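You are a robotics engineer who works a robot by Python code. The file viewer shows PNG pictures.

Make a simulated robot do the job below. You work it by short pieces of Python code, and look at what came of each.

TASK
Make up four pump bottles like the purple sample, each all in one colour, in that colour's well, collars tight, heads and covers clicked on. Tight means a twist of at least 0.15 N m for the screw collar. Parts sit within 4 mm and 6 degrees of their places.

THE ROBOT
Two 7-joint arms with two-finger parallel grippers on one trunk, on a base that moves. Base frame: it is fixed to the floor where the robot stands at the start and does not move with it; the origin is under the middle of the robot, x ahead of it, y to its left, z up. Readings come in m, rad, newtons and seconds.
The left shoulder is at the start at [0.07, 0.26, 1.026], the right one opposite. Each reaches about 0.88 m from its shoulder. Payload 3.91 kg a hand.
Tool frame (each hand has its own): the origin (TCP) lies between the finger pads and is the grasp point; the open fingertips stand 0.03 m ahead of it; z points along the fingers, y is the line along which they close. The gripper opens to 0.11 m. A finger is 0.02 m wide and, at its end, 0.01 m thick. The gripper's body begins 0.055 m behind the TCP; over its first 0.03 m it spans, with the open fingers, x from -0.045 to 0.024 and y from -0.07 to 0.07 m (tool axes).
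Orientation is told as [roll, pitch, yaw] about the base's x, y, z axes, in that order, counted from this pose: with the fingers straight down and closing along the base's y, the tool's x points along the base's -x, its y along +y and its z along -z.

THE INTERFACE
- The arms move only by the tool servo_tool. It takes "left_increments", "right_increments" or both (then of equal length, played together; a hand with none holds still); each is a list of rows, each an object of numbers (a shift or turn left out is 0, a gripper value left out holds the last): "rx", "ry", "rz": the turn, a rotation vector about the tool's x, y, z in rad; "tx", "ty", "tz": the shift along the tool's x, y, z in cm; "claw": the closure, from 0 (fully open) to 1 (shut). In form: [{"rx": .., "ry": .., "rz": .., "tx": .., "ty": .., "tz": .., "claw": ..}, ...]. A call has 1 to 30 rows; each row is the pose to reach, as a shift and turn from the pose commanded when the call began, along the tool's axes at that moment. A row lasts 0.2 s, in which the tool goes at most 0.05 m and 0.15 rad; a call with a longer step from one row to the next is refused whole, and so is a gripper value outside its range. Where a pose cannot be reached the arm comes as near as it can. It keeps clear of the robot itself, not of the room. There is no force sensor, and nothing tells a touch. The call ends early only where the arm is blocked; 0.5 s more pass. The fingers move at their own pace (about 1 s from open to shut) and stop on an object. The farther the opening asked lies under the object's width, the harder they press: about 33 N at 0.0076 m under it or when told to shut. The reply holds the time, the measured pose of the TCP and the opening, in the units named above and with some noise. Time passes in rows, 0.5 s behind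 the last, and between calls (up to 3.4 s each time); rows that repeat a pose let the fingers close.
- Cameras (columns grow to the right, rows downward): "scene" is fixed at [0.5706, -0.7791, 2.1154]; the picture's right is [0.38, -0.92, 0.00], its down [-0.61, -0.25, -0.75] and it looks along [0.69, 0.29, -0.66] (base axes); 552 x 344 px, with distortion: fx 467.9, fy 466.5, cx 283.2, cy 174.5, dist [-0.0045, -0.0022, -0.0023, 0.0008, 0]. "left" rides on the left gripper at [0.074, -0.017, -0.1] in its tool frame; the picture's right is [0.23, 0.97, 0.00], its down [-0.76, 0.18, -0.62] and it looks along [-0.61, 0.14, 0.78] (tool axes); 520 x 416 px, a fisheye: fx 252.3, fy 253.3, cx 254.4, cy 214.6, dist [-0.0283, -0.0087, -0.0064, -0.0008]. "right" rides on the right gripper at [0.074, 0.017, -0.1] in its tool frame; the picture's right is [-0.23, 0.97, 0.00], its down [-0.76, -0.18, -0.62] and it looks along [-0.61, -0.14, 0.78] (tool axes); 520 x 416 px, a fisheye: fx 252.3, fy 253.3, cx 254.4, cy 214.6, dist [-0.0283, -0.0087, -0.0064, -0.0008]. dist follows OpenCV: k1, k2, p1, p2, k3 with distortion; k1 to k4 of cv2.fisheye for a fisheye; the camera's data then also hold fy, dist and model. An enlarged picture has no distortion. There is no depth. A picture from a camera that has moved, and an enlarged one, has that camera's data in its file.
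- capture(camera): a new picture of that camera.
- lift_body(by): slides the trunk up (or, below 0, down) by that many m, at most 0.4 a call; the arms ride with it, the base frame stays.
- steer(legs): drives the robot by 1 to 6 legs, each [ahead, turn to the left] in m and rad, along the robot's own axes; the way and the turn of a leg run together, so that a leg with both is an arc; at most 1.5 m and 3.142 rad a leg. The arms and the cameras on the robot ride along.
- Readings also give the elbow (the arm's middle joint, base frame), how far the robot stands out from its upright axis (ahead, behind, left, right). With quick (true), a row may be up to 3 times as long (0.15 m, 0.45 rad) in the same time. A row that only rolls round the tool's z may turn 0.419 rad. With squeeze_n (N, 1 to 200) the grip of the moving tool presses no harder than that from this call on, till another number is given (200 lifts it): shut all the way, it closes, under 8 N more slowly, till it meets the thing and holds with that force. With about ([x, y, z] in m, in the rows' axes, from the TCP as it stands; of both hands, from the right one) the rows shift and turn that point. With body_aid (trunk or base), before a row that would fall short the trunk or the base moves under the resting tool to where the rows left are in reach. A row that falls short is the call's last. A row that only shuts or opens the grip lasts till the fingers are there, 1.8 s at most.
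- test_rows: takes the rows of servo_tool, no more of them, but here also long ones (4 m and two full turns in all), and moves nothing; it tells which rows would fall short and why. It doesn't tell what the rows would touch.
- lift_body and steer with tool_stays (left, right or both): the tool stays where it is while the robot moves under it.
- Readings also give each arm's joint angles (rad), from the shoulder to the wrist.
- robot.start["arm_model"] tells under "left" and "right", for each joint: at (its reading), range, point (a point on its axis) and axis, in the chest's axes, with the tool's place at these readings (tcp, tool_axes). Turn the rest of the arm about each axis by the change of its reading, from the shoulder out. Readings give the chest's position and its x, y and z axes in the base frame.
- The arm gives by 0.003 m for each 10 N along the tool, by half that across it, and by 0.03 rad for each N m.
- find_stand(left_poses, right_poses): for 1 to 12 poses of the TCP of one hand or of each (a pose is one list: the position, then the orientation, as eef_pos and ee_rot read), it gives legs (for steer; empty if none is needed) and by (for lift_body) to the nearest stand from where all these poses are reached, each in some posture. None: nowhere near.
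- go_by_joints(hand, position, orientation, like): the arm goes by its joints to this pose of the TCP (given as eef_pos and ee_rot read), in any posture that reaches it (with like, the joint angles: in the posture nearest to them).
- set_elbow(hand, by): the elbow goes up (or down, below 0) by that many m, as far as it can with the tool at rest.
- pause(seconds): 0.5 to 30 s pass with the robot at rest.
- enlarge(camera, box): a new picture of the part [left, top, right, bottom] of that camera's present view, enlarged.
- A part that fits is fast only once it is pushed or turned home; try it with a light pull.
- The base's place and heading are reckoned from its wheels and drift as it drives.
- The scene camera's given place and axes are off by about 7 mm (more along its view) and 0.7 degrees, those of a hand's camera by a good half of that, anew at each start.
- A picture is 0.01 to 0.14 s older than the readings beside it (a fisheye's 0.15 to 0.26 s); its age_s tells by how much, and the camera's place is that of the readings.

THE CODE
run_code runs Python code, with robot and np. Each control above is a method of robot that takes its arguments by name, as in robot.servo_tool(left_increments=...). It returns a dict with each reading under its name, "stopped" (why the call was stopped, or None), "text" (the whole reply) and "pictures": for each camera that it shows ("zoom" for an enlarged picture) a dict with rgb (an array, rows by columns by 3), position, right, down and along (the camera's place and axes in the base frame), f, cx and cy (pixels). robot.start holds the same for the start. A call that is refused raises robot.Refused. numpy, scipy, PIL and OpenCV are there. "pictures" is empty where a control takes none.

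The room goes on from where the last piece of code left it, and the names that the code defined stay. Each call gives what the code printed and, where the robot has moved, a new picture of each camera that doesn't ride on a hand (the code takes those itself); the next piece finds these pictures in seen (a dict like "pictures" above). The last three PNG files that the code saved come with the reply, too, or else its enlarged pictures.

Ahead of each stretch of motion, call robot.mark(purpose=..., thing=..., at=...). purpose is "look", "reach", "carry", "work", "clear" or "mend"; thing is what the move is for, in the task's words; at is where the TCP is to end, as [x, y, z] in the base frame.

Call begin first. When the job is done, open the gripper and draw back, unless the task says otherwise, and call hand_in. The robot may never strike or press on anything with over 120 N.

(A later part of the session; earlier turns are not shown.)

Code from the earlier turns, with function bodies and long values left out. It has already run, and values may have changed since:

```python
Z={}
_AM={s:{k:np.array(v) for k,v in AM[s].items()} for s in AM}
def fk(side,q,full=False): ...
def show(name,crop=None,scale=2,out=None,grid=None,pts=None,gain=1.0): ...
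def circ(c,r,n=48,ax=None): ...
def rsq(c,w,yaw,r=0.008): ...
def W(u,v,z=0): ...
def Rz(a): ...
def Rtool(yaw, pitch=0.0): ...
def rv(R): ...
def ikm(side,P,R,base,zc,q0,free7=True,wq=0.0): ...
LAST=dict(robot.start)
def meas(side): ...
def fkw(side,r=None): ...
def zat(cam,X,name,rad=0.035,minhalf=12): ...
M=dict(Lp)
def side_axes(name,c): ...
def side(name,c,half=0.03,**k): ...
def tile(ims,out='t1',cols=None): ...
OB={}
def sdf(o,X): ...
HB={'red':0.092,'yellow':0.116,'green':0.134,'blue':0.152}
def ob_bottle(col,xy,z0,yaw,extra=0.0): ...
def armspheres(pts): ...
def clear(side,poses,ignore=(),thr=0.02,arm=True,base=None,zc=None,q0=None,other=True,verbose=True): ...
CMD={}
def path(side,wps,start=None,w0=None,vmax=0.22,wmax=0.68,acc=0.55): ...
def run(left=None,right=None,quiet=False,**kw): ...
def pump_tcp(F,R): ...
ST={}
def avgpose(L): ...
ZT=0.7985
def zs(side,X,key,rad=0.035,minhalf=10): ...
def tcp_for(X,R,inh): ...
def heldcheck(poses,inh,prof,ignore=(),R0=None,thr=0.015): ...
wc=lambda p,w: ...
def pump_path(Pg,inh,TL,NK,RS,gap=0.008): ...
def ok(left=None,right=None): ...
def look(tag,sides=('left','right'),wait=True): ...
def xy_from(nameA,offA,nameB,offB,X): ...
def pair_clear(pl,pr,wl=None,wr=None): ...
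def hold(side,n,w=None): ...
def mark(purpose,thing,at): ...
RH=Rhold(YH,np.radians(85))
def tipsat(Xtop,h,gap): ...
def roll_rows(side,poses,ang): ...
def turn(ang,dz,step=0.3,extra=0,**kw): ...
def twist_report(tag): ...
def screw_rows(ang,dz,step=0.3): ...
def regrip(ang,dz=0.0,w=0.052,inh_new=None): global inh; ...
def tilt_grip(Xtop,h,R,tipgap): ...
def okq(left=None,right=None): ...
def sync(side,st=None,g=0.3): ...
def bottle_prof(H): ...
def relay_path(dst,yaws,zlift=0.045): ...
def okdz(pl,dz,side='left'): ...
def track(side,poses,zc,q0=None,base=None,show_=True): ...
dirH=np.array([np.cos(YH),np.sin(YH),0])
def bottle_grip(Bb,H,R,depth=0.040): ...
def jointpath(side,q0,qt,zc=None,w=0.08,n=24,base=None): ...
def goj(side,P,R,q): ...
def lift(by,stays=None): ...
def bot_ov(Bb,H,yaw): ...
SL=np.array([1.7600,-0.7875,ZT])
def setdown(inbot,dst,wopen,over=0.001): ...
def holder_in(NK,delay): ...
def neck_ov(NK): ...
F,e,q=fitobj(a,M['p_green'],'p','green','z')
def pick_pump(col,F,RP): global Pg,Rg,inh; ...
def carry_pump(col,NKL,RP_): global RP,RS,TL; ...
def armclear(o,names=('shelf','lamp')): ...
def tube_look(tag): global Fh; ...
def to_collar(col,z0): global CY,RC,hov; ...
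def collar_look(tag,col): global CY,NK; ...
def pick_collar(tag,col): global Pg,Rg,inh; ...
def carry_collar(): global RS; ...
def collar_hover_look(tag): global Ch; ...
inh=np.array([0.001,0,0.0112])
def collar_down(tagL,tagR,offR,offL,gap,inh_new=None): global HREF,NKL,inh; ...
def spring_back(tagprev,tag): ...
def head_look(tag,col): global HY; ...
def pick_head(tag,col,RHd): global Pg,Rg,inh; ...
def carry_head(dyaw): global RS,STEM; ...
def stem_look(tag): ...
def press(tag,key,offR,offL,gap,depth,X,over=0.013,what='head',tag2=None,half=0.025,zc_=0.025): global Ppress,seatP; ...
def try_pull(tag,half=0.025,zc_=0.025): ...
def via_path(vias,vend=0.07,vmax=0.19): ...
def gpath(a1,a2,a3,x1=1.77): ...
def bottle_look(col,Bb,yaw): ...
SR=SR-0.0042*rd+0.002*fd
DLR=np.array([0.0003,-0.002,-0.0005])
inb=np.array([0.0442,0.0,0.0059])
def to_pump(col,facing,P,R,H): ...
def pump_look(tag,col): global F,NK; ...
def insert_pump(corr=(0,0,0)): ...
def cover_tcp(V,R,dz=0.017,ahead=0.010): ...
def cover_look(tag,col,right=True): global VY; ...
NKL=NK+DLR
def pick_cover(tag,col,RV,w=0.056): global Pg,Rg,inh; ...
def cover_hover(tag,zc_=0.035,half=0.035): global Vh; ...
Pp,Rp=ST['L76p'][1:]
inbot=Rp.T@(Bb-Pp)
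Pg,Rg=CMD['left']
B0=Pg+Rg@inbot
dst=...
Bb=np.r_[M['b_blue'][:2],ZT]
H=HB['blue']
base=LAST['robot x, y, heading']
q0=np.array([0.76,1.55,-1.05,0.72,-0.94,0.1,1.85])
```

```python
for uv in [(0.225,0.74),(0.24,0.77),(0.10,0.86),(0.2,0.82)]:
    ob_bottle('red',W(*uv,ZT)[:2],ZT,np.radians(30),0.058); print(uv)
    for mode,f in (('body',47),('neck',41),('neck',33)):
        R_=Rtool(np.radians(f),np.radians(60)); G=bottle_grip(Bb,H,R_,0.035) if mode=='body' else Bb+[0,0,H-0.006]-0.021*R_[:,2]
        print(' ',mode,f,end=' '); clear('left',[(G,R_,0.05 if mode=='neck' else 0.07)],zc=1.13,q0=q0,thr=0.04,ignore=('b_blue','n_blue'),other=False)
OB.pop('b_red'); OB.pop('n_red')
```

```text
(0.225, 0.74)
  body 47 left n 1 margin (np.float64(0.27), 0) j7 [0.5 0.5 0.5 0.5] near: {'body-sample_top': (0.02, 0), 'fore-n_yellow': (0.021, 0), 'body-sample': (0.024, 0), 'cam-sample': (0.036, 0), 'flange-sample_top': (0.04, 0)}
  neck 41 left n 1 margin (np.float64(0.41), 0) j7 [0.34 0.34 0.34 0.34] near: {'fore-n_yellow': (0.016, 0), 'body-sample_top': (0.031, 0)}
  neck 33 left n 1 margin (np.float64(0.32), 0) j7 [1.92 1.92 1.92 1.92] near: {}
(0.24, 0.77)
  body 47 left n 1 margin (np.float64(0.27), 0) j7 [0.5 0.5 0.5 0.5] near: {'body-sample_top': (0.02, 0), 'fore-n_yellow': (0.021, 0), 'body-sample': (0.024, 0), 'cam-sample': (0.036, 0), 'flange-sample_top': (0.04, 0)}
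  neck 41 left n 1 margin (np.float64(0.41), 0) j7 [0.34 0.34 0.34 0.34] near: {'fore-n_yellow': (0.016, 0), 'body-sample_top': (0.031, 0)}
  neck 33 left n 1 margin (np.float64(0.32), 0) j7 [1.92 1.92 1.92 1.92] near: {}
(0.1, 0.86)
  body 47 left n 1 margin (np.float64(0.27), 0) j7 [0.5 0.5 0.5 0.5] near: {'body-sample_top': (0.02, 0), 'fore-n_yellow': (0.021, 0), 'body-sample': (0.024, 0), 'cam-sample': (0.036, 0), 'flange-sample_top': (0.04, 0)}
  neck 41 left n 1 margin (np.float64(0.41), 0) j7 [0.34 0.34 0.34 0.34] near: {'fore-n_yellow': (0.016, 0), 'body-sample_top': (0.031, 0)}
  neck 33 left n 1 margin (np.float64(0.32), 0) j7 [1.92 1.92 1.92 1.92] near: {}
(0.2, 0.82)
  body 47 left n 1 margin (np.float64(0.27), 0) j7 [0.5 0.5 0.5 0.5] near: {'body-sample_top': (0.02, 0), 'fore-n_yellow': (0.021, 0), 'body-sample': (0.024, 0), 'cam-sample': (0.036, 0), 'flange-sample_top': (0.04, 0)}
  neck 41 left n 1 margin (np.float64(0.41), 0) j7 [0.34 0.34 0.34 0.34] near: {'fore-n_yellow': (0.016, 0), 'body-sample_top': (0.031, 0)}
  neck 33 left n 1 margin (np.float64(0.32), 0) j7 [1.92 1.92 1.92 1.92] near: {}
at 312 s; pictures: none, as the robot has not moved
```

```python
dst=W(0.232,0.745,ZT); dy=70
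pl=via_path([(B0+[0,0,0.035],0,0.03),(W(0.24,0.25,ZT+0.055),15,0.08),(W(0.245,0.52,ZT+0.055),46,0.08),(dst+[0,0,0.045],dy,0.03),(dst+[0,0,0.009],dy,0)])
clear('left',wc(pl,0.04),thr=0.035); heldcheck(pl,inbot,[(0,0.035),(0.07,0.035),(0.15,0.02)],R0=Rg,ignore=('table',),thr=0.04); track('left',pl,LAST['chest position'][2]); ok(pl)
mark('carry','the finished red bottle',pl[-1][0]-[0,0,0.009])
run(left=pl)
P,R=avgpose([meas('left'),fkw('left')]); print('base at',P+R@inbot-dst, 'tilt',np.round(1000*rv(R@CMD['left'][1].T)))
zat('scene',dst+[0,0,0.07],'sc',0.13); show('sc',scale=1.5,out='t1')
```

```text
left n 23 margin (np.float64(0.27), 2) j7 [2.33 1.98 2.33 2.29] near: {'cam-n_green': (0.033, 22)}
held near: {'otherhand': (0.04, 0), 'board': (0.039, 18)}
zc 1.2432 min margin 0.25 at 20 [ 1.6   1.46 -1.84  0.46 -1.02  0.3   1.45] end [ 1.57  1.45 -2.09  0.5  -0.81  0.46  1.68] j7 range [1.45 2.35]
left t 317.3 P [ 1.8256 -0.0875  0.9524] err mm [ 0.6 -0.3  1.3] fk [0.8 0.5 0.9] rot mrad [ 3.  1. -3.] w 0.0394 q [ 1.53  1.46 -2.01  0.48 -0.85  0.44  1.63] zc 1.2417
base at [0.0007 0.0005 0.0101] tilt [ 2.  0. -1.]
at 317 s; pictures: scene, t1.png
```

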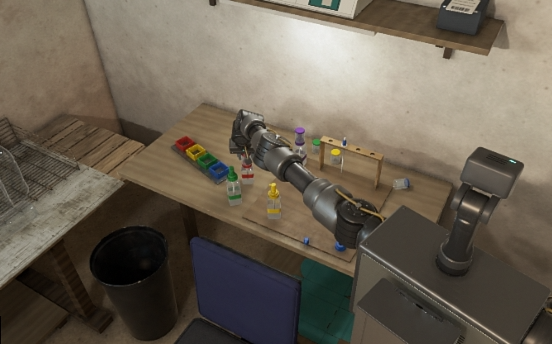

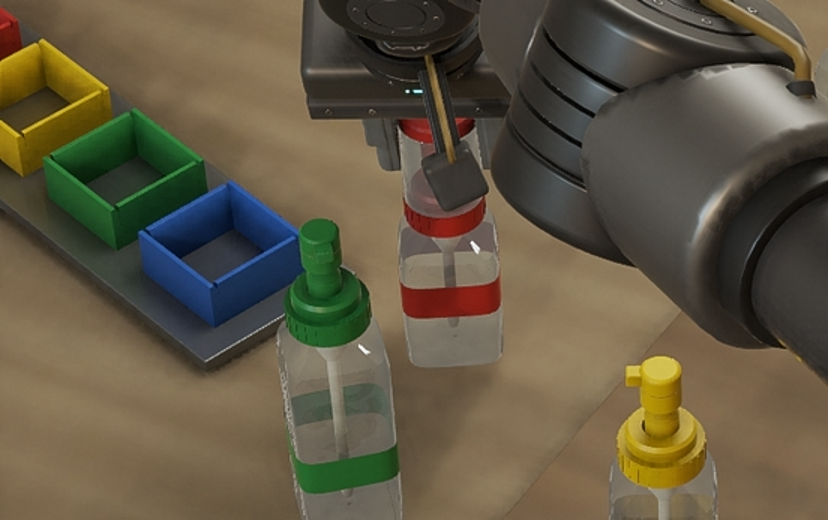

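```python
dn=setdown(inbot,dst,0.062)
M['b_red']=dst.copy(); YAWS={'red':47+70,'green':127,'yellow':22}
ob_bottle('red',dst[:2],ZT,np.radians(117),0.058)
COL='blue'; H=HB['blue']
RB=Rtool(np.radians(35),np.radians(60)); G=Bb+[0,0,H-0.006]-0.021*RB[:,2]; preB=G-0.055*RB[:,2]+[0,0,0.005]
P,R=CMD['left']; DZ=0.11
pl=path('left',[dict(P=P-0.045*R[:,2]+[0,0,0.02],b=0.03,v=0.13),dict(P=preB+[-0.05,-0.025,DZ-0.005],R=Rtool(np.radians(32),np.radians(50)),b=0.04),dict(P=preB+[0,0,DZ],R=RB,w=0.055)])
q1=clear('left',pl,thr=0.04); o=track('left',pl,LAST['chest position'][2]); print(okq(pl))
zc0=LAST['chest position'][2]
o2=track('left',[(preB,RB,0.055),((preB+G)/2,RB,0.05),(G,RB,0.05)],zc0-DZ,q0=o[-1][1])
clear('left',[(preB,RB,0.055),(G,RB,0.05)],zc=zc0-DZ,q0=o[-1][1],thr=0.05)
clear('right',hold('right',1),zc=zc0-DZ,thr=0.05)
```

```text
left t 319.1 P [ 1.8259 -0.089   0.9412] err mm [ 0.9 -1.4  0.1] fk [ 1.1 -0.4 -0.3] rot mrad [ 1.  1. -4.] w 0.0622 q [ 1.46  1.45 -2.    0.5  -0.79  0.46  1.69] zc 1.2416
left n 9 margin (np.float64(0.33), 0) j7 [1.64 1.64 2.15 1.74] near: {'finger-n_red': (0.011, 1), 'cam-n_green': (0.034, 0)}
zc 1.2416 min margin 0.33 at 0 [ 1.57  1.47 -2.02  0.53 -0.86  0.4   1.63] end [ 1.66  1.55 -1.71  1.01 -0.55 -0.38  1.83] j7 range [1.44 1.83]
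OK
zc 1.1316 min margin 0.32 at 2 [ 1.5   1.31 -1.77  0.52 -0.41 -0.08  1.88] end [ 1.5   1.31 -1.77  0.52 -0.41 -0.08  1.88] j7 range [1.83 1.88]
left n 2 margin (np.float64(0.32), 1) j7 [1.83 1.83 1.94 1.94] near: {'finger-b_blue': (0.001, 1), 'finger-n_blue': (0.012, 1), 'body-sample_top': (0.041, 1)}
right n 1 margin (np.float64(0.58), 0) j7 [-2.27 -2.27 -2.27 -2.27] near: {'finger-table': (0.037, 0), 'body-table': (0.042, 0)}
at 319 s; pictures: scene
```

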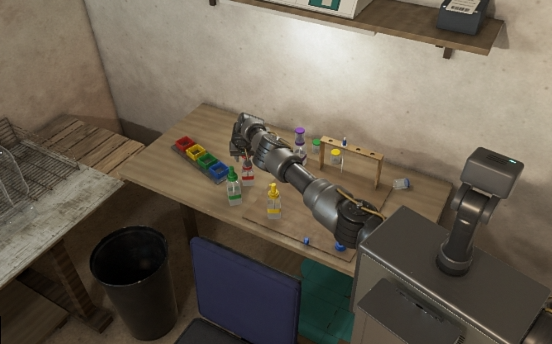

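```python
mark('reach','the blue bottle',G)
run(left=pl)
P,R=meas('left'); qn=np.array(LAST['left_joint angles']); _,_,pts,_=fk('left',qn,True)
bx=LAST['robot x, y, heading']; ptsw=pts@Rz(bx[2]).T+[bx[0],bx[1],LAST['chest position'][2]-DZ]
print({n:round(min(sdf(OB[n],c[None])[0]-r for c,r in armspheres(ptsw)),3) for n in ('n_yellow','n_green','n_red','sample_top','plank','chair')})
assert min(min(sdf(OB[n],c[None])[0]-r for c,r in armspheres(ptsw)) for n in ('n_yellow','n_green','n_red','sample_top','plank','chair'))>0.02
lift(-DZ,'right')
look(78)
NB=Bb+[0,0,H]
a=zs('left',NB-[0,0,0.02],'bn',0.045); b=zs('right',NB-[0,0,0.02],'bn',0.06)
zat('scene',NB-[0,0,0.02],'S78',0.07)
ov=[circ(NB,0.0125)]+[rsq(Bb+[0,0,z],0.0498,np.radians(47)) for z in (0.0,H-0.035)]
tile([side(a,NB-[0,0,0.02],0.04,grid=0.005,over=ov),side(b,NB-[0,0,0.02],0.04,grid=0.005,over=ov)],'t1')
print(Z[a]['position'],side_axes(a,NB)[0],side_axes(b,NB)[0])
```

```text
left t 321.7 P [ 1.9582 -0.1293  1.0963] err mm [-0.4 -1.2 -0.2] fk [-0.7 -1.8 -0.2] rot mrad [-1. -2. -3.] w 0.0552 q [ 1.75  1.56 -1.79  1.03 -0.55 -0.39  1.84] zc 1.2416
{'n_yellow': np.float64(0.09), 'n_green': np.float64(0.124), 'n_red': np.float64(0.121), 'sample_top': np.float64(0.136), 'plank': np.float64(0.188), 'chair': np.float64(0.179)}
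lift 324.0 -0.1089 zc 1.1327 [ 1.9573 -0.1307  0.9864] [ 1.6944 -0.8501  0.8475]
[ 1.8632 -0.2119  0.9732] [ 0.6312 -0.7756  0.    ] [ 0.9125 -0.4091  0.    ]
at 325 s; pictures: scene, t1.png
```

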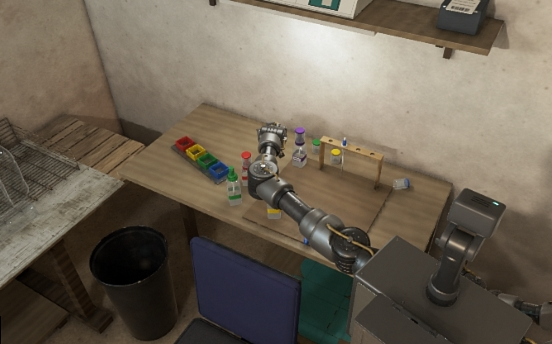

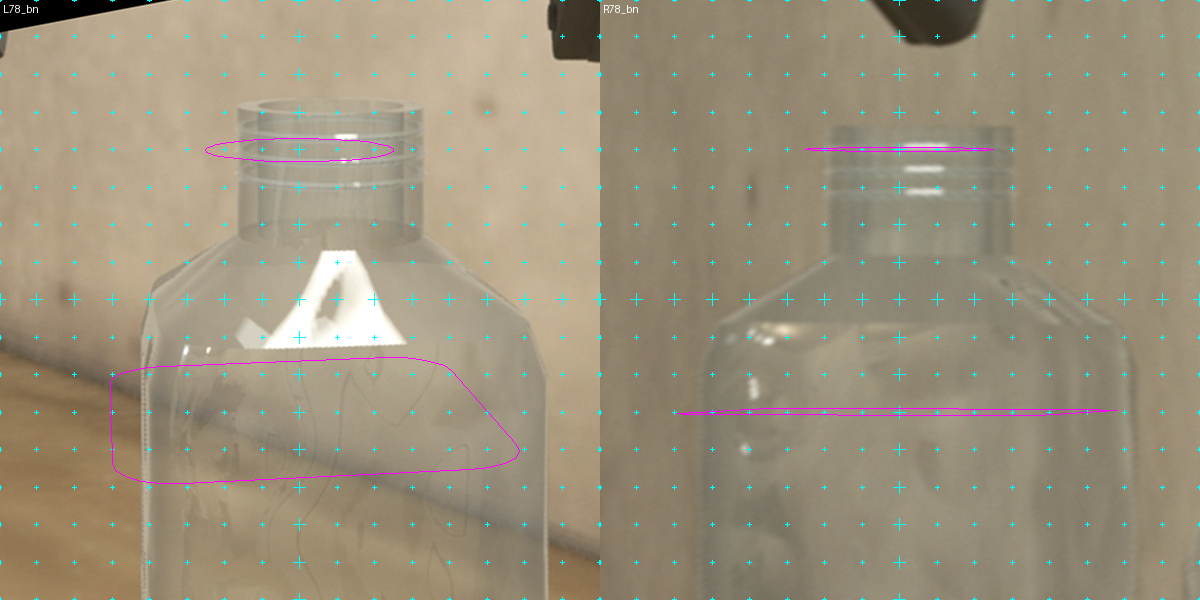

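```python
Bb=Bb+0.0041*side_axes(a,NB)[0]; H=0.155; NB=Bb+[0,0,H]
c=zs('left',Bb+[0,0,0.03],'bf',0.06)
ov=[rsq(Bb+[0,0,z],0.0498,np.radians(47)) for z in (0.0,0.035,0.055)]
tile([side(c,Bb+[0,0,0.025],0.05,grid=0.005,over=ov),side(a,NB-[0,0,0.01],0.025,grid=0.005,over=[circ(NB,0.0125)])],'t1')
print(HB)
```

```text
{'red': 0.093, 'yellow': 0.114, 'green': 0.134, 'blue': 0.151}
at 325 s; pictures: t1.png
```

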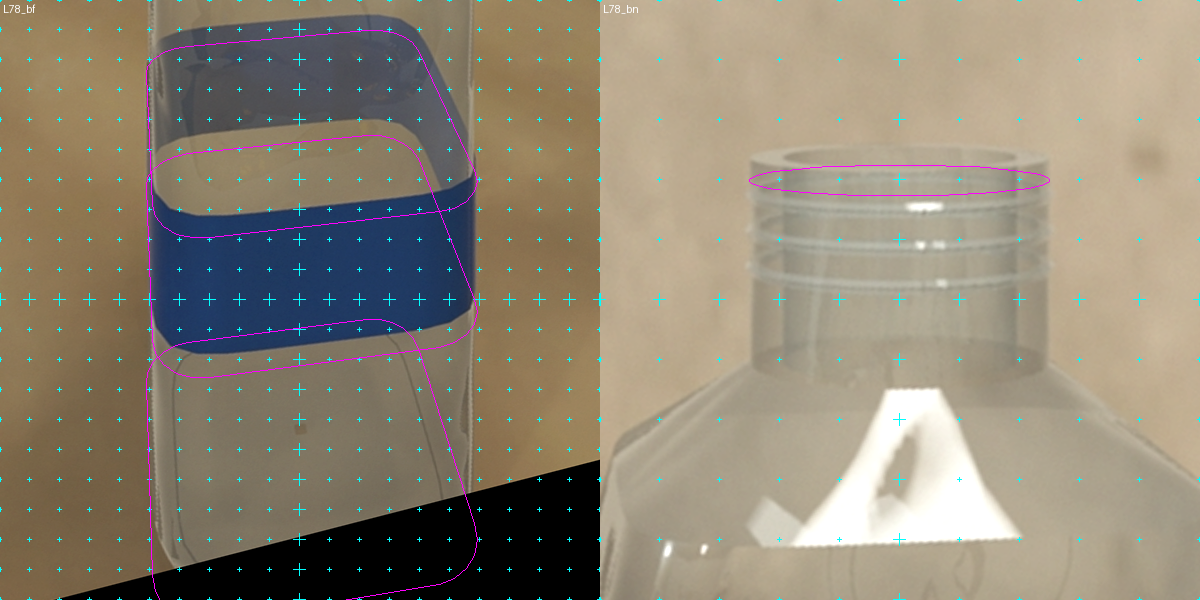

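```python
HB['blue']=0.155
Bb=Bb+0.002*np.array([np.cos(0.68),np.sin(0.68),0]); NB=np.r_[Bb[:2],0.9555]
G=NB-[0,0,0.0035]-0.021*RB[:,2]
sync('left')
pl=path('left',[dict(P=G-0.025*RB[:,2]+[0,0,0.001],R=RB,b=0.012),dict(P=G,w=0.045,v=0.06)],vmax=0.12); ok(pl)
mark('reach','the blue bottle',G)
run(left=pl+[pl[-1]]+[(G,RB,0.0)],squeeze_n=28)
look(79,('left',),wait=False)
a=zs('left',NB-[0,0,0.02],'bn',0.045); c=zs('left',Bb+[0,0,0.05],'bf',0.06)
ov=[rsq(Bb+[0,0,z+0.002],0.0498,np.radians(47)) for z in (0.035,0.055)]
tile([side(a,NB-[0,0,0.015],0.03,grid=0.005,over=[circ(NB,0.0125)]),side(c,Bb+[0,0,0.055],0.05,grid=0.005,over=ov)],'t1')
```

```text
left t 327.0 P [ 2.0007 -0.1028  0.9613] err mm [-1.1 -0.1 -1.2] fk [-1.8  0.2 -0.6] rot mrad [-0.  3. -3.] w 0.0236 q [ 1.6   1.31 -1.94  0.53 -0.4  -0.06  1.94] zc 1.1327
at 327 s; pictures: scene, t1.png
```

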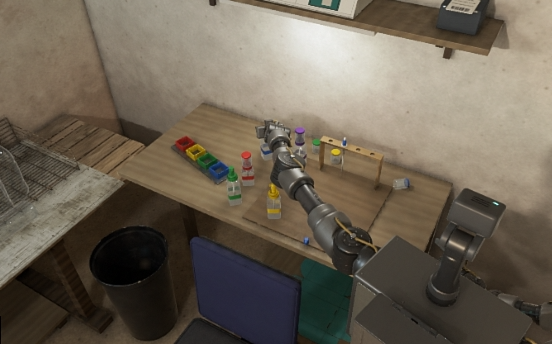

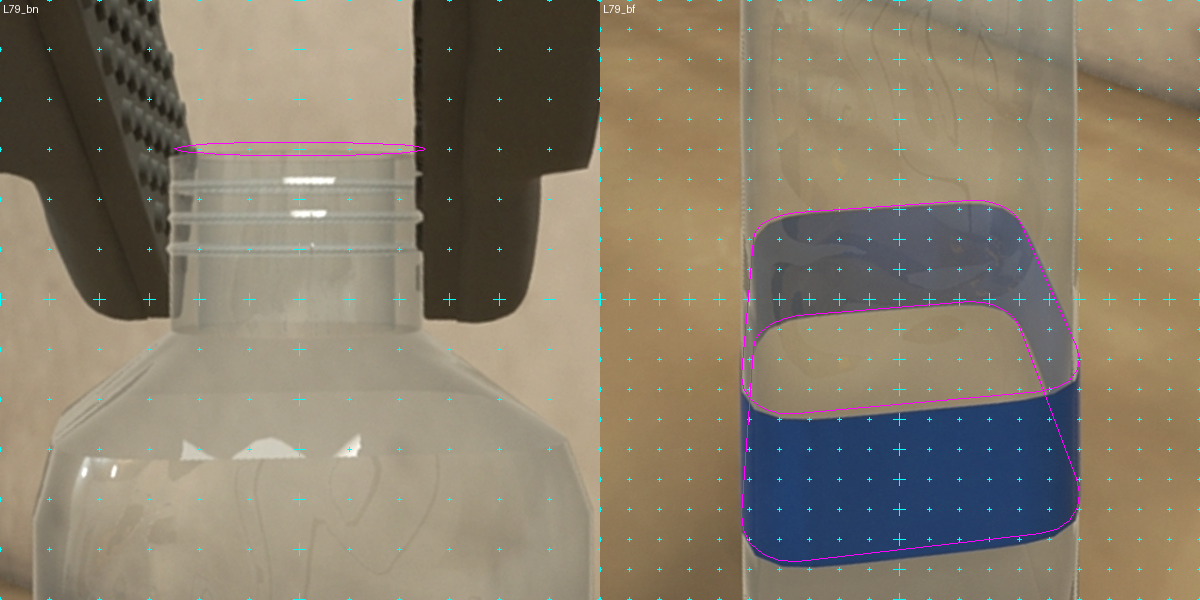

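```python
Pg,Rg0=ST['L79'][1:]; Bb=np.r_[Bb[:2]-0.0003*side_axes(a,NB)[0][:2],0.7998]; inbot=Rg0.T@(Bb-Pg); print(inbot)
sync('left'); Rg=CMD['left'][1]; OB.pop('b_blue',None); OB.pop('n_blue',None)
save=CMD['left']; CMD['left']=(save[0]+[0,0,DZ],save[1]); zc1=LAST['chest position'][2]+DZ
B0=Bb+[0,0,DZ]
for a1,a2,a3 in [(-8,-35,-75),(-15,-50,-85),(-25,-70,-90)]:
    pl=via_path([(B0+[-0.075,-0.055,0.0],-3,0.05),(W(0.27,0.50,ZT+0.085),a1,0.08),(W(0.25,0.30,ZT+0.07),a2,0.08),(W(0.24,0.15,ZT+0.05),a3,0.06),(SL+[0,0,0.04],-90,0.025),(SL+[0,0,0.009],-90,0)])
    o=track('left',pl,zc1); print(np.round([x[0] for x in o],2))
    clear('left',wc(pl,0.024),zc=zc1,thr=0.03); heldcheck(pl,inbot,[(0,0.035),(0.06,0.035),(0.12,0.035)],R0=Rg0,ignore=('table',),thr=0.04)
CMD['left']=save; print(_AM['left']['range'])
```

```text
[ 0.1309 -0.0004  0.0974]
zc 1.2427000000000001 min margin 0.06 at 16 [ 1.37  1.69 -1.9   2.45  0.   -0.91  1.61] end [ 1.16  1.28 -1.76  2.28  0.02 -0.51  1.3 ] j7 range [1.3  2.22]
[0.48 0.67 0.77 0.79 0.81 0.82 0.79 0.73 0.6  0.49 0.38 0.29 0.22 0.16 0.11 0.07 0.06 0.07 0.08 0.1  0.12 0.14 0.17 0.21 0.23]
left n 25 margin (np.float64(0.06), 16) j7 [1.84 1.3  2.27 1.3 ] near: {}
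held near: {'otherhand': (0.036, 24)}
zc 1.2427000000000001 min margin 0.15 at 16 [ 1.39  1.78 -1.88  2.36 -0.06 -0.55  1.52] end [ 1.16  1.28 -1.76  2.28  0.02 -0.51  1.3 ] j7 range [1.3 2. ]
[0.48 0.66 0.77 0.79 0.81 0.82 0.78 0.74 0.63 0.52 0.42 0.34 0.28 0.23 0.19 0.16 0.15 0.16 0.17 0.18 0.18 0.18 0.18 0.21 0.23]
left n 25 margin (np.float64(0.15), 16) j7 [1.84 1.3  2.09 1.3 ] near: {}
held near: {'otherhand': (0.036, 24)}
zc 1.2427000000000001 min margin 0.19 at 22 [ 1.27  1.33 -1.77  2.33 -0.08 -0.49  1.39] end [ 1.16  1.28 -1.76  2.28  0.02 -0.51  1.3 ] j7 range [1.3  1.91]
[0.48 0.66 0.77 0.79 0.81 0.81 0.76 0.71 0.65 0.55 0.47 0.41 0.38 0.36 0.34 0.32 0.3  0.28 0.26 0.24 0.22 0.19 0.19 0.21 0.23]
left n 25 margin (np.float64(0.19), 22) j7 [1.84 1.3  2.   1.3 ] near: {}
held near: {'otherhand': (0.036, 24)}
[[-1.1519  2.9671]
 [-0.4014  2.5656]
 [-2.5656  2.5656]
 [ 0.0349  2.5133]
 [-1.4661  1.4661]
 [-2.0071  2.0071]
 [-3.002   3.002 ]]
at 327 s; pictures: none, as the robot has not moved
```

```python
mark('carry','the blue bottle',tcp_for(SL,Rz(np.radians(-90))@Rg,inbot))
lift(DZ,'right')
B0=CMD['left'][0]+Rg@inbot
pl=via_path([(B0+[-0.075,-0.055,0.0],-5,0.05),(W(0.27,0.50,ZT+0.085),-25,0.08),(W(0.25,0.30,ZT+0.07),-70,0.08),(W(0.24,0.15,ZT+0.05),-90,0.06),(SL+[0,0,0.04],-90,0.025),(SL+[0,0,0.010],-90,0)])
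clear('left',wc(pl,0.024),thr=0.03); heldcheck(pl,inbot,[(0,0.035),(0.06,0.035),(0.12,0.035)],R0=Rg0,ignore=('table',),thr=0.04); ok(pl)
run(left=pl)
look(80)
P,R=ST['L80'][1:]; Bh=P+R@inbot; print(Bh-SL)
b=zs('right',Bh-DLR+[0,0,0.08],'bs',0.11); a=zs('left',Bh+[0,0,0.1],'bs',0.08)
ov=lambda X:[circ(X+[0,0,H],0.0125)]+[rsq(X+[0,0,z],0.0498,np.radians(47)) for z in (0.0,0.036,0.056)]
tile([side(b,Bh-DLR+[0,0,0.08],0.09,grid=0.01,over=ov(Bh-DLR)),side(a,Bh+[0,0,0.1],0.07,grid=0.01,over=ov(Bh))],'t1')
```

```text
lift 329.3 0.1103 zc 1.243 [ 1.9998 -0.1024  1.0711] [ 1.6943 -0.8501  0.8474]
left n 24 margin (np.float64(0.2), 20) j7 [1.84 1.3  1.98 1.3 ] near: {}
held near: {'sample': (0.039, 5), 'otherhand': (0.037, 23)}
left t 334.6 P [ 1.7525 -0.7726  0.9691] err mm [ 3.  -0.7 -1.5] fk [ 2.6  0.5 -1.5] rot mrad [ 5. -2.  2.] w 0.0236 q [ 1.46  1.25 -2.15  2.28  0.15 -0.52  1.31] zc 1.241
[0.0031 0.0011 0.0089]
at 335 s; pictures: scene, t1.png
```

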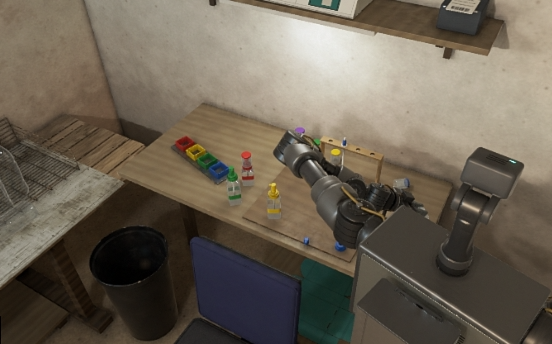

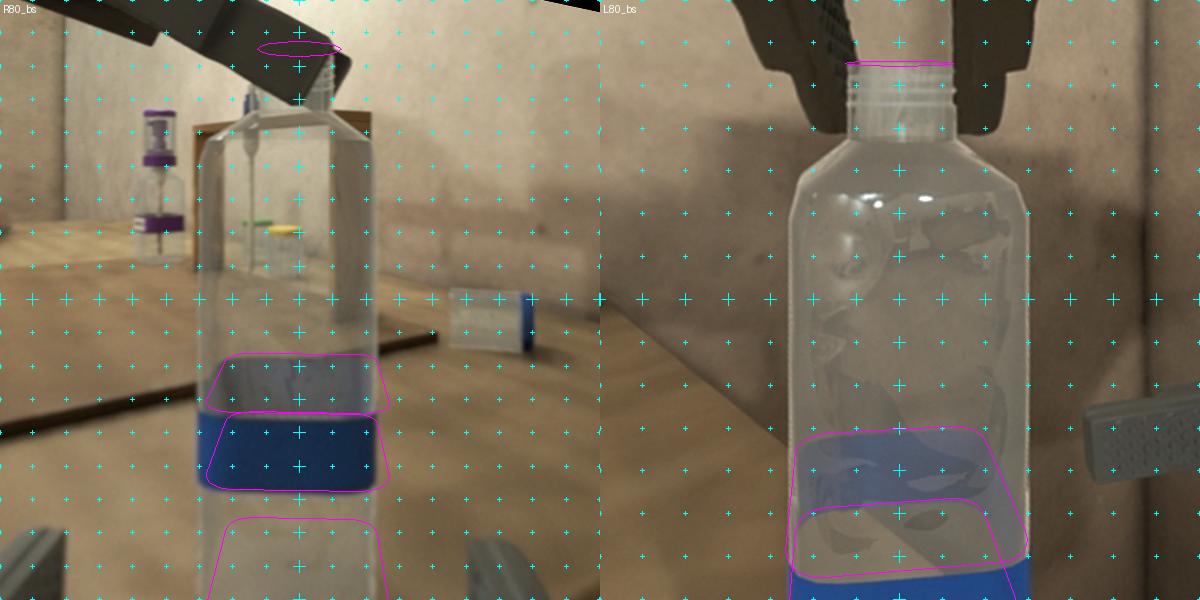

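```python
dn=setdown(inbot,SL+[0.002,-0.001,0],0.045,over=0.0015)
look(81,wait=False)
Bs=SL+[-0.0004,0.0012,0]-DLR; Bs[2]=ZT
b=zs('right',Bs+[0,0,0.08],'bs',0.11); a=zs('left',Bs+DLR+[0,0,0.1],'bs',0.08)
tile([side(b,Bs+[0,0,0.06],0.05,grid=0.005,over=ov(Bs)),side(a,Bs+DLR+[0,0,0.14],0.04,grid=0.005,over=ov(Bs+DLR))],'t1')
print(inb, RH, dirH, SR)
```

```text
left t 336.4 P [ 1.7494 -0.7725  0.9586] err mm [-1.8  1.2 -0.5] fk [-1.9  1.4  0.1] rot mrad [0. 1. 0.] w 0.0454 q [ 1.42  1.23 -2.15  2.27  0.2  -0.51  1.28] zc 1.2414
[0.0442 0.     0.0059] [[ 0.0594  0.7314  0.6794]
 [ 0.0637 -0.682   0.7286]
 [ 0.9962  0.     -0.0872]] [0.682  0.7314 0.    ] [ 1.7567 -0.7807  0.7985]
at 336 s; pictures: scene, t1.png
```

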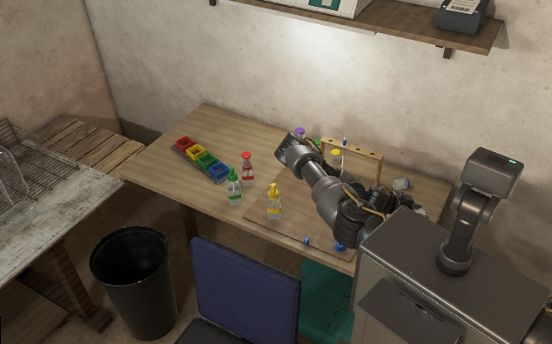

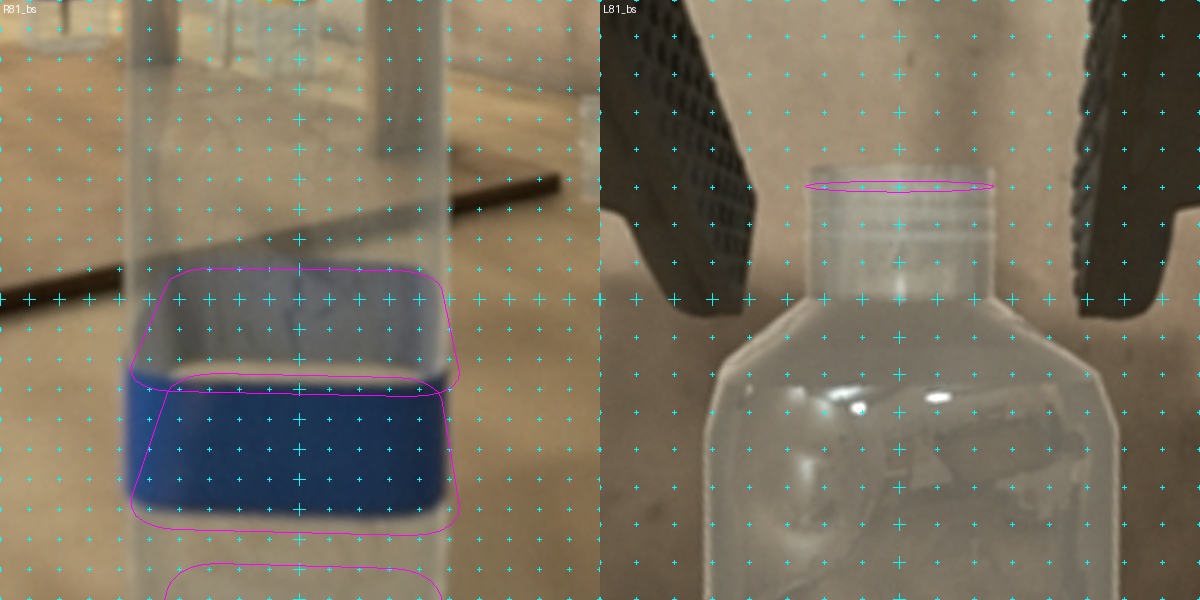

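```python
look(82)
b=zs('right',Bs+[0,0,0.08],'bs',0.11); a=zs('left',Bs+DLR+[0,0,0.1],'bs',0.08)
tile([side(b,Bs+[0,0,0.06],0.05,grid=0.005,over=ov(Bs)),side(b,Bs+[0,0,0.13],0.04,grid=0.005,over=ov(Bs)),side(a,Bs+DLR+[0,0,0.14],0.04,grid=0.005,over=ov(Bs+DLR))],'t1')
```

```text
at 337 s; pictures: scene, t1.png
```

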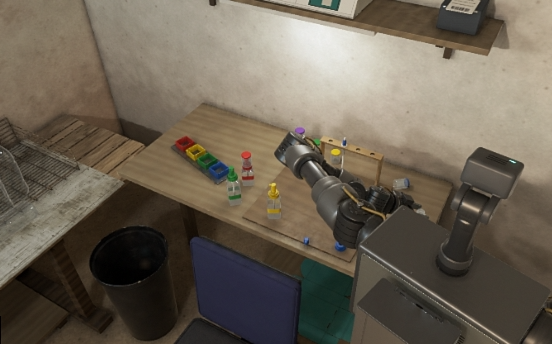

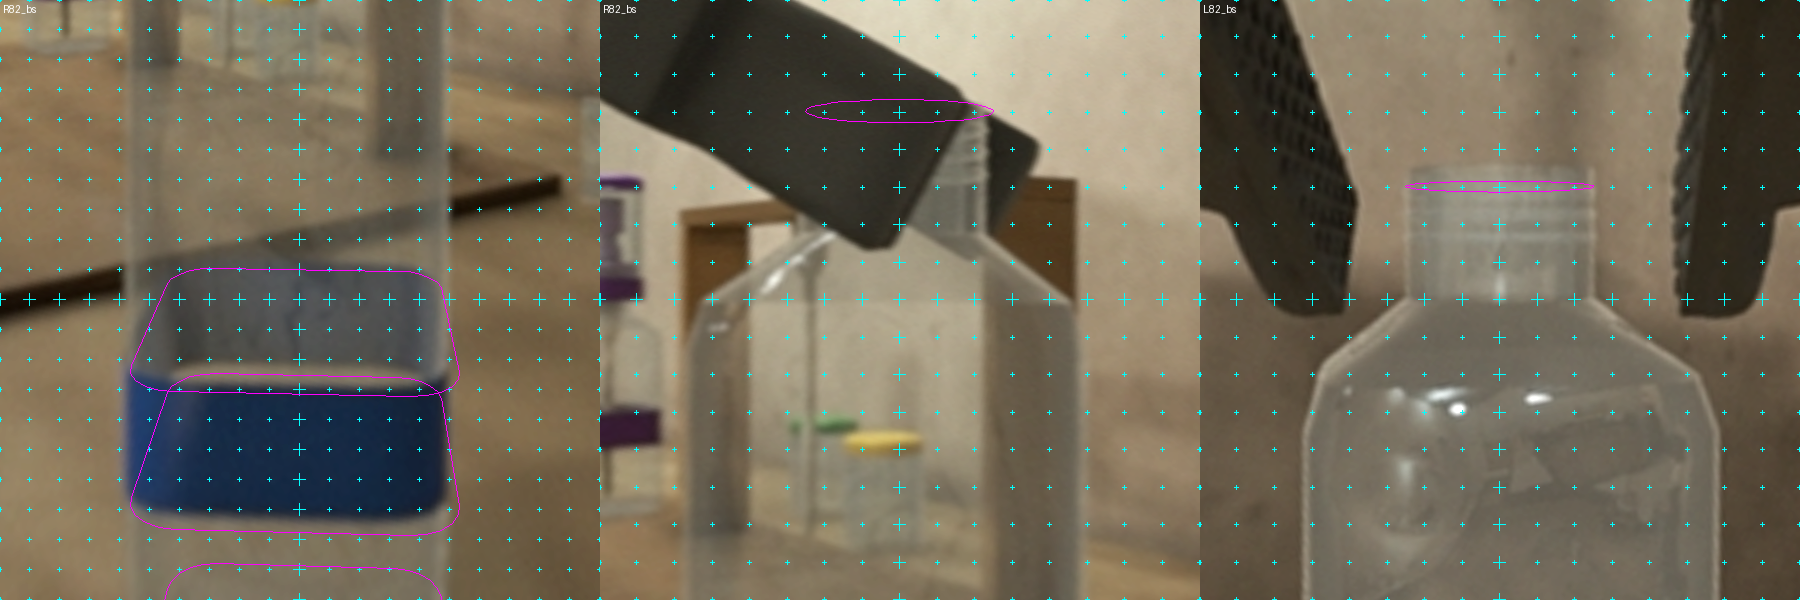

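```python
NK=Bs-0.0012*side_axes(b,Bs)[0]+0.001*dirH+[0,0,H+0.0005]; NKL=NK+DLR; print(NK)
sync('left'); P,R=CMD['left']
RP=Rtool(np.radians(18),np.radians(25)); PP=pump_tcp(M['p_blue'],RP); preP=PP-0.022*RP[:,2]+[0,0,0.014]
upP=P+[0,0,0.04]-0.03*R[:,2]
pl=path('left',[dict(P=upP,b=0.025,v=0.14),dict(P=(upP+preP)/2+[-0.01,0,0.025],R=Rtool(np.radians(-28),np.radians(34)),b=0.1),dict(P=preP-0.045*RP[:,2],R=RP,w=0.036,b=0.035),dict(P=preP,v=0.12)])
ob_bottle('blue',NK[:2],ZT,np.radians(47))
clear('left',pl,thr=0.03); o=track('left',pl,LAST['chest position'][2])
pr=holder_in(NK,3)[:-4]; clear('right',pr,other=False); print(len(pl),len(pr),pair_clear(pl,pr),okq(pl,pr))
# the lift and carry, in advance
save=CMD['left']; CMD['left']=(PP,RP); ih=RP.T@(M['p_blue']-PP); RS=Rtool(np.radians(-48),np.radians(25))
p2=pump_path(PP,ih,H-0.004,NKL,RS,gap=0.010); o2=track('left',p2,LAST['chest position'][2],q0=o[-1][1]); armclear(o2); clear('left',wc(p2,0.015),q0=o[-1][1],thr=0.06,other=False)
CMD['left']=save
```

```text
[ 1.7591 -0.7828  0.954 ]
left n 15 margin (np.float64(0.13), 2) j7 [1.3  1.3  2.4  2.35] near: {'finger-n_blue': (0.008, 0), 'finger-b_blue': (0.014, 0), 'finger-p_blue': (0.015, 14)}
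zc 1.2415 min margin 0.13 at 2 [ 1.46  1.41 -1.85  2.38 -0.24 -0.49  1.54] end [ 1.95  1.08 -2.12  1.16 -1.13 -0.06  2.35] j7 range [1.3 2.4]
right n 12 margin (np.float64(0.33), 10) j7 [-2.39 -2.43 -2.3  -2.3 ] near: {'finger-b_blue': (-0.022, 11), 'finger-n_blue': (0.013, 11)}
hands nearest (0.103, 0)
15 12 0.103 OK
zc 1.2415 min margin 0.08 at 8 [ 2.52  1.11 -2.39  1.47 -1.39  0.04  2.43] end [ 2.35  0.86 -2.09  2.23 -1.06  0.11  2.49] j7 range [2.26 2.49]
{'shelf': np.float64(0.006), 'lamp': np.float64(-0.006)}
left n 19 margin (np.float64(0.08), 8) j7 [2.32 2.26 2.49 2.49] near: {'j5-lamp': (-0.006, 6), 'finger-p_blue': (-0.001, 0), 'j5-shelf': (0.006, 6), 'finger-plank': (0.016, 0), 'j6-lamp': (0.053, 6)}
at 337 s; pictures: scene
```

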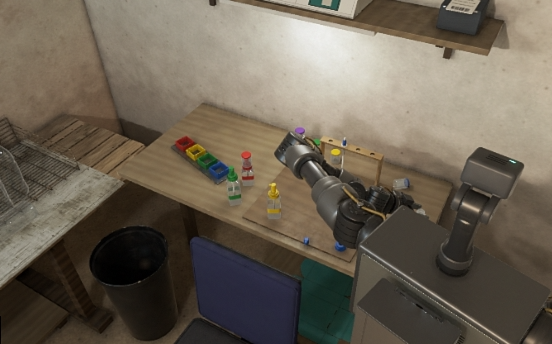

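```python
def pump_tcp(F,R):
    s=abs(R[2,0]); c=abs(R[2,2]); return np.array(F)+[0,0,0.0023+0.0055*c+0.01*s]-0.0245*R[:,2]
save=CMD['left']
for f,p in [(18,40),(10,40),(18,46),(5,46),(-5,46)]:
    RP=Rtool(np.radians(f),np.radians(p)); PP=pump_tcp(M['p_blue'],RP); CMD['left']=(PP,RP); ih=RP.T@(M['p_blue']-PP); RS=Rtool(np.radians(-48),np.radians(p))
    print(f,p); p2=pump_path(PP,ih,H-0.004,NKL,RS,gap=0.010); o2=track('left',p2,LAST['chest position'][2],q0=o[-1][1]); armclear(o2); clear('left',wc(p2,0.015),q0=o[-1][1],thr=0.04,other=False,ignore=('p_blue',))
CMD['left']=save
```

```text
18 40
zc 1.2415 min margin 0.11 at 8 [ 2.55  1.28 -2.31  1.75 -1.36 -0.3   2.54] end [ 2.29  1.03 -2.03  2.39 -0.99 -0.18  2.47] j7 range [2.38 2.54]
{'shelf': np.float64(0.06), 'lamp': np.float64(0.051)}
left n 19 margin (np.float64(0.11), 8) j7 [2.36 2.36 2.54 2.47] near: {'finger-plank': (0.016, 0)}
10 40
zc 1.2415 min margin 0.12 at 18 [ 2.29  1.03 -2.03  2.39 -0.99 -0.18  2.47] end [ 2.29  1.03 -2.03  2.39 -0.99 -0.18  2.47] j7 range [2.19 2.47]
{'shelf': np.float64(0.07), 'lamp': np.float64(0.061)}
left n 19 margin (np.float64(0.12), 18) j7 [2.17 2.17 2.47 2.47] near: {'finger-plank': (0.015, 0)}
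18 46
zc 1.2415 min margin 0.07 at 18 [ 2.26  1.09 -2.03  2.44 -0.93 -0.3   2.43] end [ 2.26  1.09 -2.03  2.44 -0.93 -0.3   2.43] j7 range [2.37 2.56]
{'shelf': np.float64(0.083), 'lamp': np.float64(0.073)}
left n 19 margin (np.float64(0.07), 18) j7 [2.33 2.33 2.56 2.43] near: {'finger-plank': (0.016, 0)}
5 46
zc 1.2415 min margin 0.07 at 18 [ 2.26  1.09 -2.02  2.44 -0.93 -0.3   2.43] end [ 2.26  1.09 -2.02  2.44 -0.93 -0.3   2.43] j7 range [2.07 2.43]
{'shelf': np.float64(0.101), 'lamp': np.float64(0.092)}
left n 19 margin (np.float64(0.07), 18) j7 [2.03 2.03 2.43 2.43] near: {'finger-plank': (0.015, 0)}
-5 46
zc 1.2415 min margin 0.07 at 18 [ 2.26  1.09 -2.02  2.44 -0.93 -0.3   2.43] end [ 2.26  1.09 -2.02  2.44 -0.93 -0.3   2.43] j7 range [1.86 2.43]
{'shelf': np.float64(0.109), 'lamp': np.float64(0.1)}
left n 19 margin (np.float64(0.07), 18) j7 [1.83 1.83 2.43 2.43] near: {'finger-plank': (0.016, 0)}
at 337 s; pictures: none, as the robot has not moved
```

```python
RP=Rtool(np.radians(8),np.radians(38)); PP=pump_tcp(M['p_blue'],RP); preP=PP-0.025*RP[:,2]+[0,0,0.010]
P,R=CMD['left']
pl=path('left',[dict(P=upP,b=0.025,v=0.14),dict(P=(upP+preP)/2+[-0.01,0,0.025],R=Rtool(np.radians(-30),np.radians(44)),b=0.1),dict(P=preP-0.045*RP[:,2],R=RP,w=0.036,b=0.035),dict(P=preP,v=0.12)])
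clear('left',pl,thr=0.03); o=track('left',pl,LAST['chest position'][2])
Pn=tcp_for(NK,RH,inb)
pr=hold('right',2)+path('right',[dict(P=Pn-0.05*dirH,R=RH,w=0.08,b=0.03),dict(P=Pn,w=0.066,v=0.08)],vmax=0.13); pr=pr+[pr[-1]]+[(Pn,RH,0.0)]*4
print(len(pl),len(pr),pair_clear(pl,pr)); ok(pl,pr)
mark('reach','the blue pump',PP)
run(left=pl,right=pr,squeeze_n=200)
pump_look(83,'blue')
```

```text
left n 14 margin (np.float64(0.13), 2) j7 [1.3  1.3  2.2  2.17] near: {'finger-n_blue': (0.008, 0), 'finger-b_blue': (0.013, 0), 'finger-p_blue': (0.016, 13)}
zc 1.2415 min margin 0.13 at 2 [ 1.43  1.41 -1.86  2.38 -0.18 -0.49  1.49] end [ 1.82  1.31 -1.89  1.46 -0.96 -0.34  2.18] j7 range [1.3  2.21]
hands nearest (0.103, 0)
14 14 0.103
left t 340.3 P [ 1.9729 -0.4408  1.0324] err mm [-1.4  0.2  0.6] fk [-4.  -0.1  0.7] rot mrad [ 2. -5.  5.] w 0.0365 q [ 1.88  1.32 -1.97  1.49 -0.95 -0.34  2.2 ] zc 1.2426
right t 340.3 P [ 1.7547 -0.7905  0.9091] err mm [ 2.3 -0.6 -1.4] fk [ 1.7 -1.   0.3] rot mrad [ 1. -2. -5.] w 0.0491 q [ 1.04 -0.12 -2.    1.22  0.49 -0.18 -1.94] zc 1.2426
[ 2.0061 -0.4381  0.97  ] [ 0.0015 -0.0013  0.    ] 0.12 0.87 0.9769315478238959
NK [ 1.7609 -0.7834  0.9539] [ 0.0042 -0.0027  0.1554] 0.0491
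at 341 s; pictures: scene, t1.png
```

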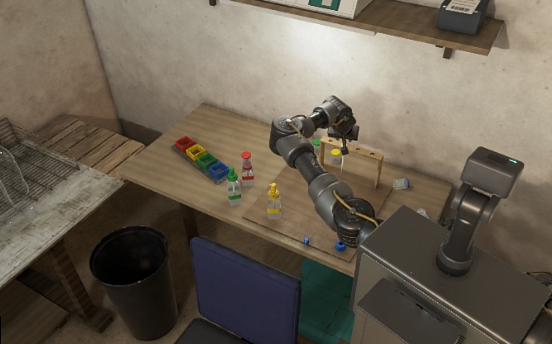

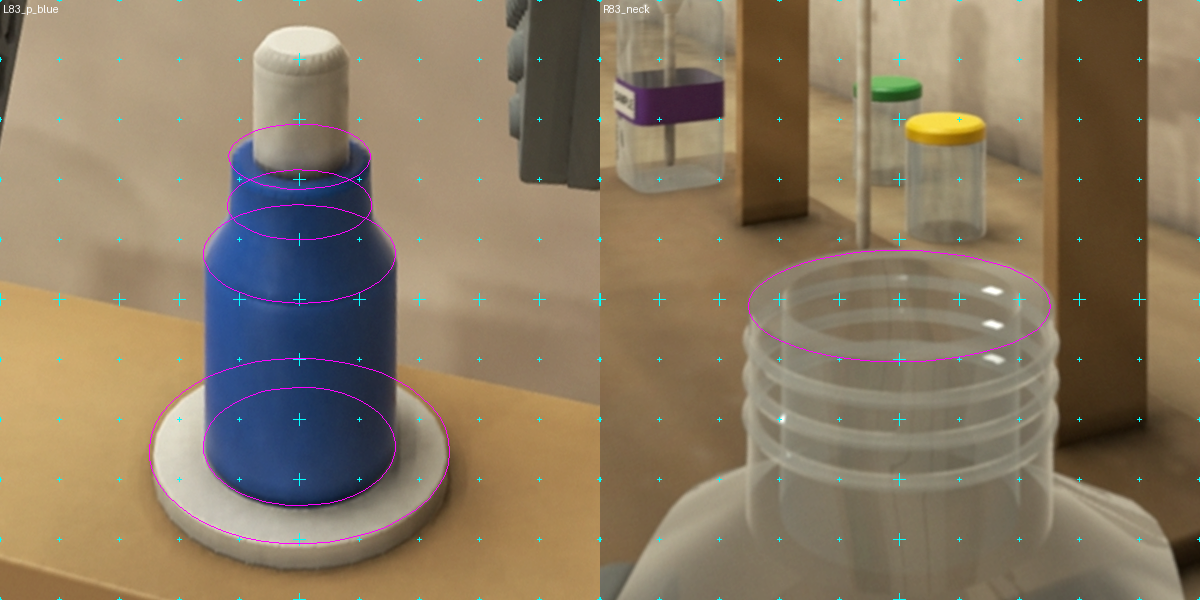

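```python
NK=NK+[0,0,-0.0002]; NKL=NK+DLR
mark('reach','the blue pump',pump_tcp(F,RP))
pick_pump('blue',F,RP)
TL=H-0.004; RS=Rtool(np.radians(-55),np.radians(38))
pl=pump_path(Pg,inh,TL,NKL,RS,gap=0.010)
heldcheck(pl,inh,[(-z,0.003) for z in np.arange(0.04,TL+.001,0.01)],R0=RP,ignore=('plank',)); o=track('left',pl,LAST['chest position'][2]); armclear(o); print(okq(pl))
print(np.round([p[0]-Pg for p in pl[:10]],3))
look(84,('right',),wait=False); b=zs('right',F-[0,0,0.14],'tube',0.05)
tile([side(b,F-[0,0,0.14],0.04,grid=0.005)],'t1')
```

```text
left t 342.9 P [ 1.99   -0.4391  1.0001] err mm [-1.1  1.1 -2. ] fk [-1.2  0.8 -0.5] rot mrad [-1.  0. -3.] w 0.0144 q [ 1.78  1.26 -1.98  1.38 -0.83 -0.29  2.16] zc 1.2426
inh [0.0063 0.     0.0342]
held near: {'n_blue': (0.011, 18)}
zc 1.2426 min margin 0.13 at 9 [ 2.56  1.35 -2.24  1.81 -1.33 -0.19  2.29] end [ 2.25  1.06 -1.99  2.33 -0.97 -0.07  2.29] j7 range [2.14 2.29]
{'shelf': np.float64(0.064), 'lamp': np.float64(0.055)}
OK
[[ 0.     0.     0.01 ]
 [ 0.     0.     0.023]
 [ 0.     0.     0.042]
 [ 0.     0.     0.073]
 [ 0.     0.     0.103]
 [ 0.     0.     0.133]
 [-0.002  0.     0.164]
 [-0.039  0.004  0.171]
 [-0.076 -0.01   0.171]
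 [-0.097 -0.046  0.172]]
at 343 s; pictures: scene, t1.png
```

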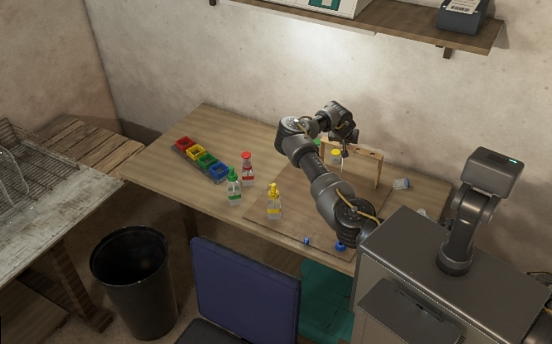

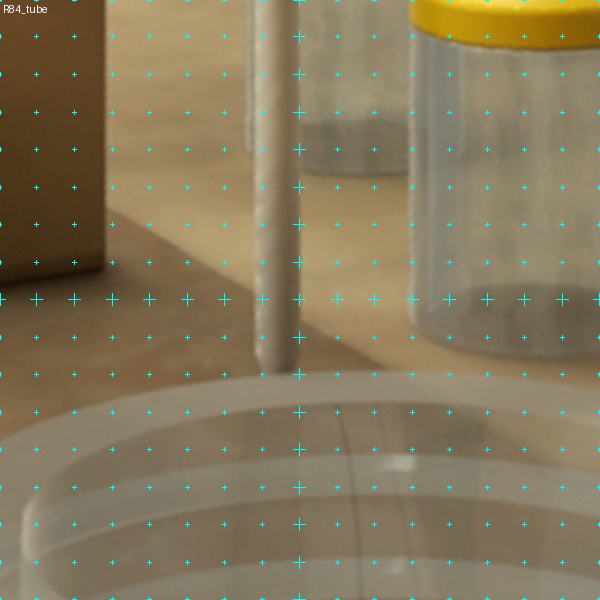

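```python
mark('carry','the blue pump',tcp_for(NKL+[0,0,0.003],RS,inh))
run(left=pl)
look(85); P,R=ST['L85'][1:]; Fh=P+R@inh; print('flange-NKL',Fh-NKL)
a=zs('left',NKL+[0,0,0.01],'neck',0.035); b=zs('right',NK+[0,0,0.008],'neck',0.03)
ims=[side(b,NK+[0,0,0.005],0.025,grid=0.005,over=[circ(NK,0.0125),circ(Fh-DLR-[0,0,TL],0.002)])]
if a: ims.append(side(a,NKL+[0,0,0.005],0.025,grid=0.005,over=[circ(NKL,0.0125),circ(Fh-[0,0,TL],0.002)]))
tile(ims,'t1')
```

```text
left t 347.9 P [ 1.7535 -0.7751  1.1442] err mm [ 1.5 -2.9 -0.8] fk [ 1.8 -2.7  0.7] rot mrad [ 4.  7. -4.] w 0.0143 q [ 2.11  1.08 -1.78  2.32 -1.09 -0.06  2.29] zc 1.2413
flange-NKL [ 0.002  -0.0024  0.1612]
at 348 s; pictures: scene, t1.png
```

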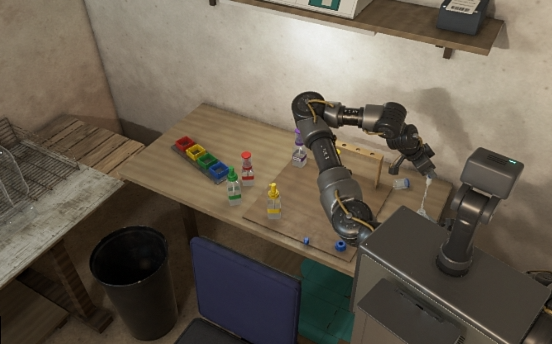

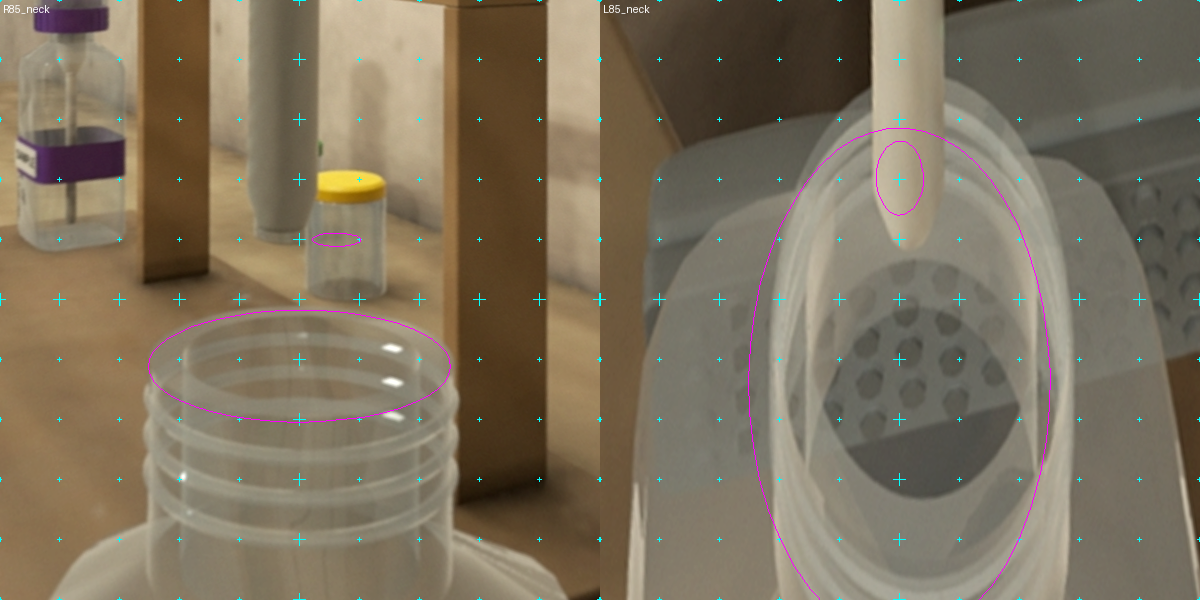

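```python
sync('left'); P,R=CMD['left']
off=xy_from('R85_neck',0.0,'L85_neck',-0.0011,NKL)
pl=path('left',[dict(P=P-off-[0,0,0.015],v=0.06,b=0.005),dict(P=P-off-[0,0,0.121],v=0.11)],vmax=0.12); ok(pl)
run(left=pl)
look(86); P,R=ST['L86'][1:]; Fh=P+R@inh; print('flange-NKL',Fh-NKL)
a=zs('left',NKL+[0,0,0.012],'neck',0.04); b=zs('right',NK+[0,0,0.015],'neck',0.04)
tile([side(b,NK+[0,0,0.015],0.03,grid=0.005),side(a,NKL+[0,0,0.015],0.03,grid=0.005)],'t1')
```

```text
left t 350.2 P [ 1.7544 -0.7738  1.0258] err mm [0.9 1.8 1.5] fk [1.3 2.  1.3] rot mrad [ 3.  5. -3.] w 0.0143 q [ 1.78  1.11 -1.87  2.31 -0.86 -0.36  2.08] zc 1.2431
flange-NKL [ 0.0028 -0.0014  0.0419]
at 351 s; pictures: scene, t1.png
```

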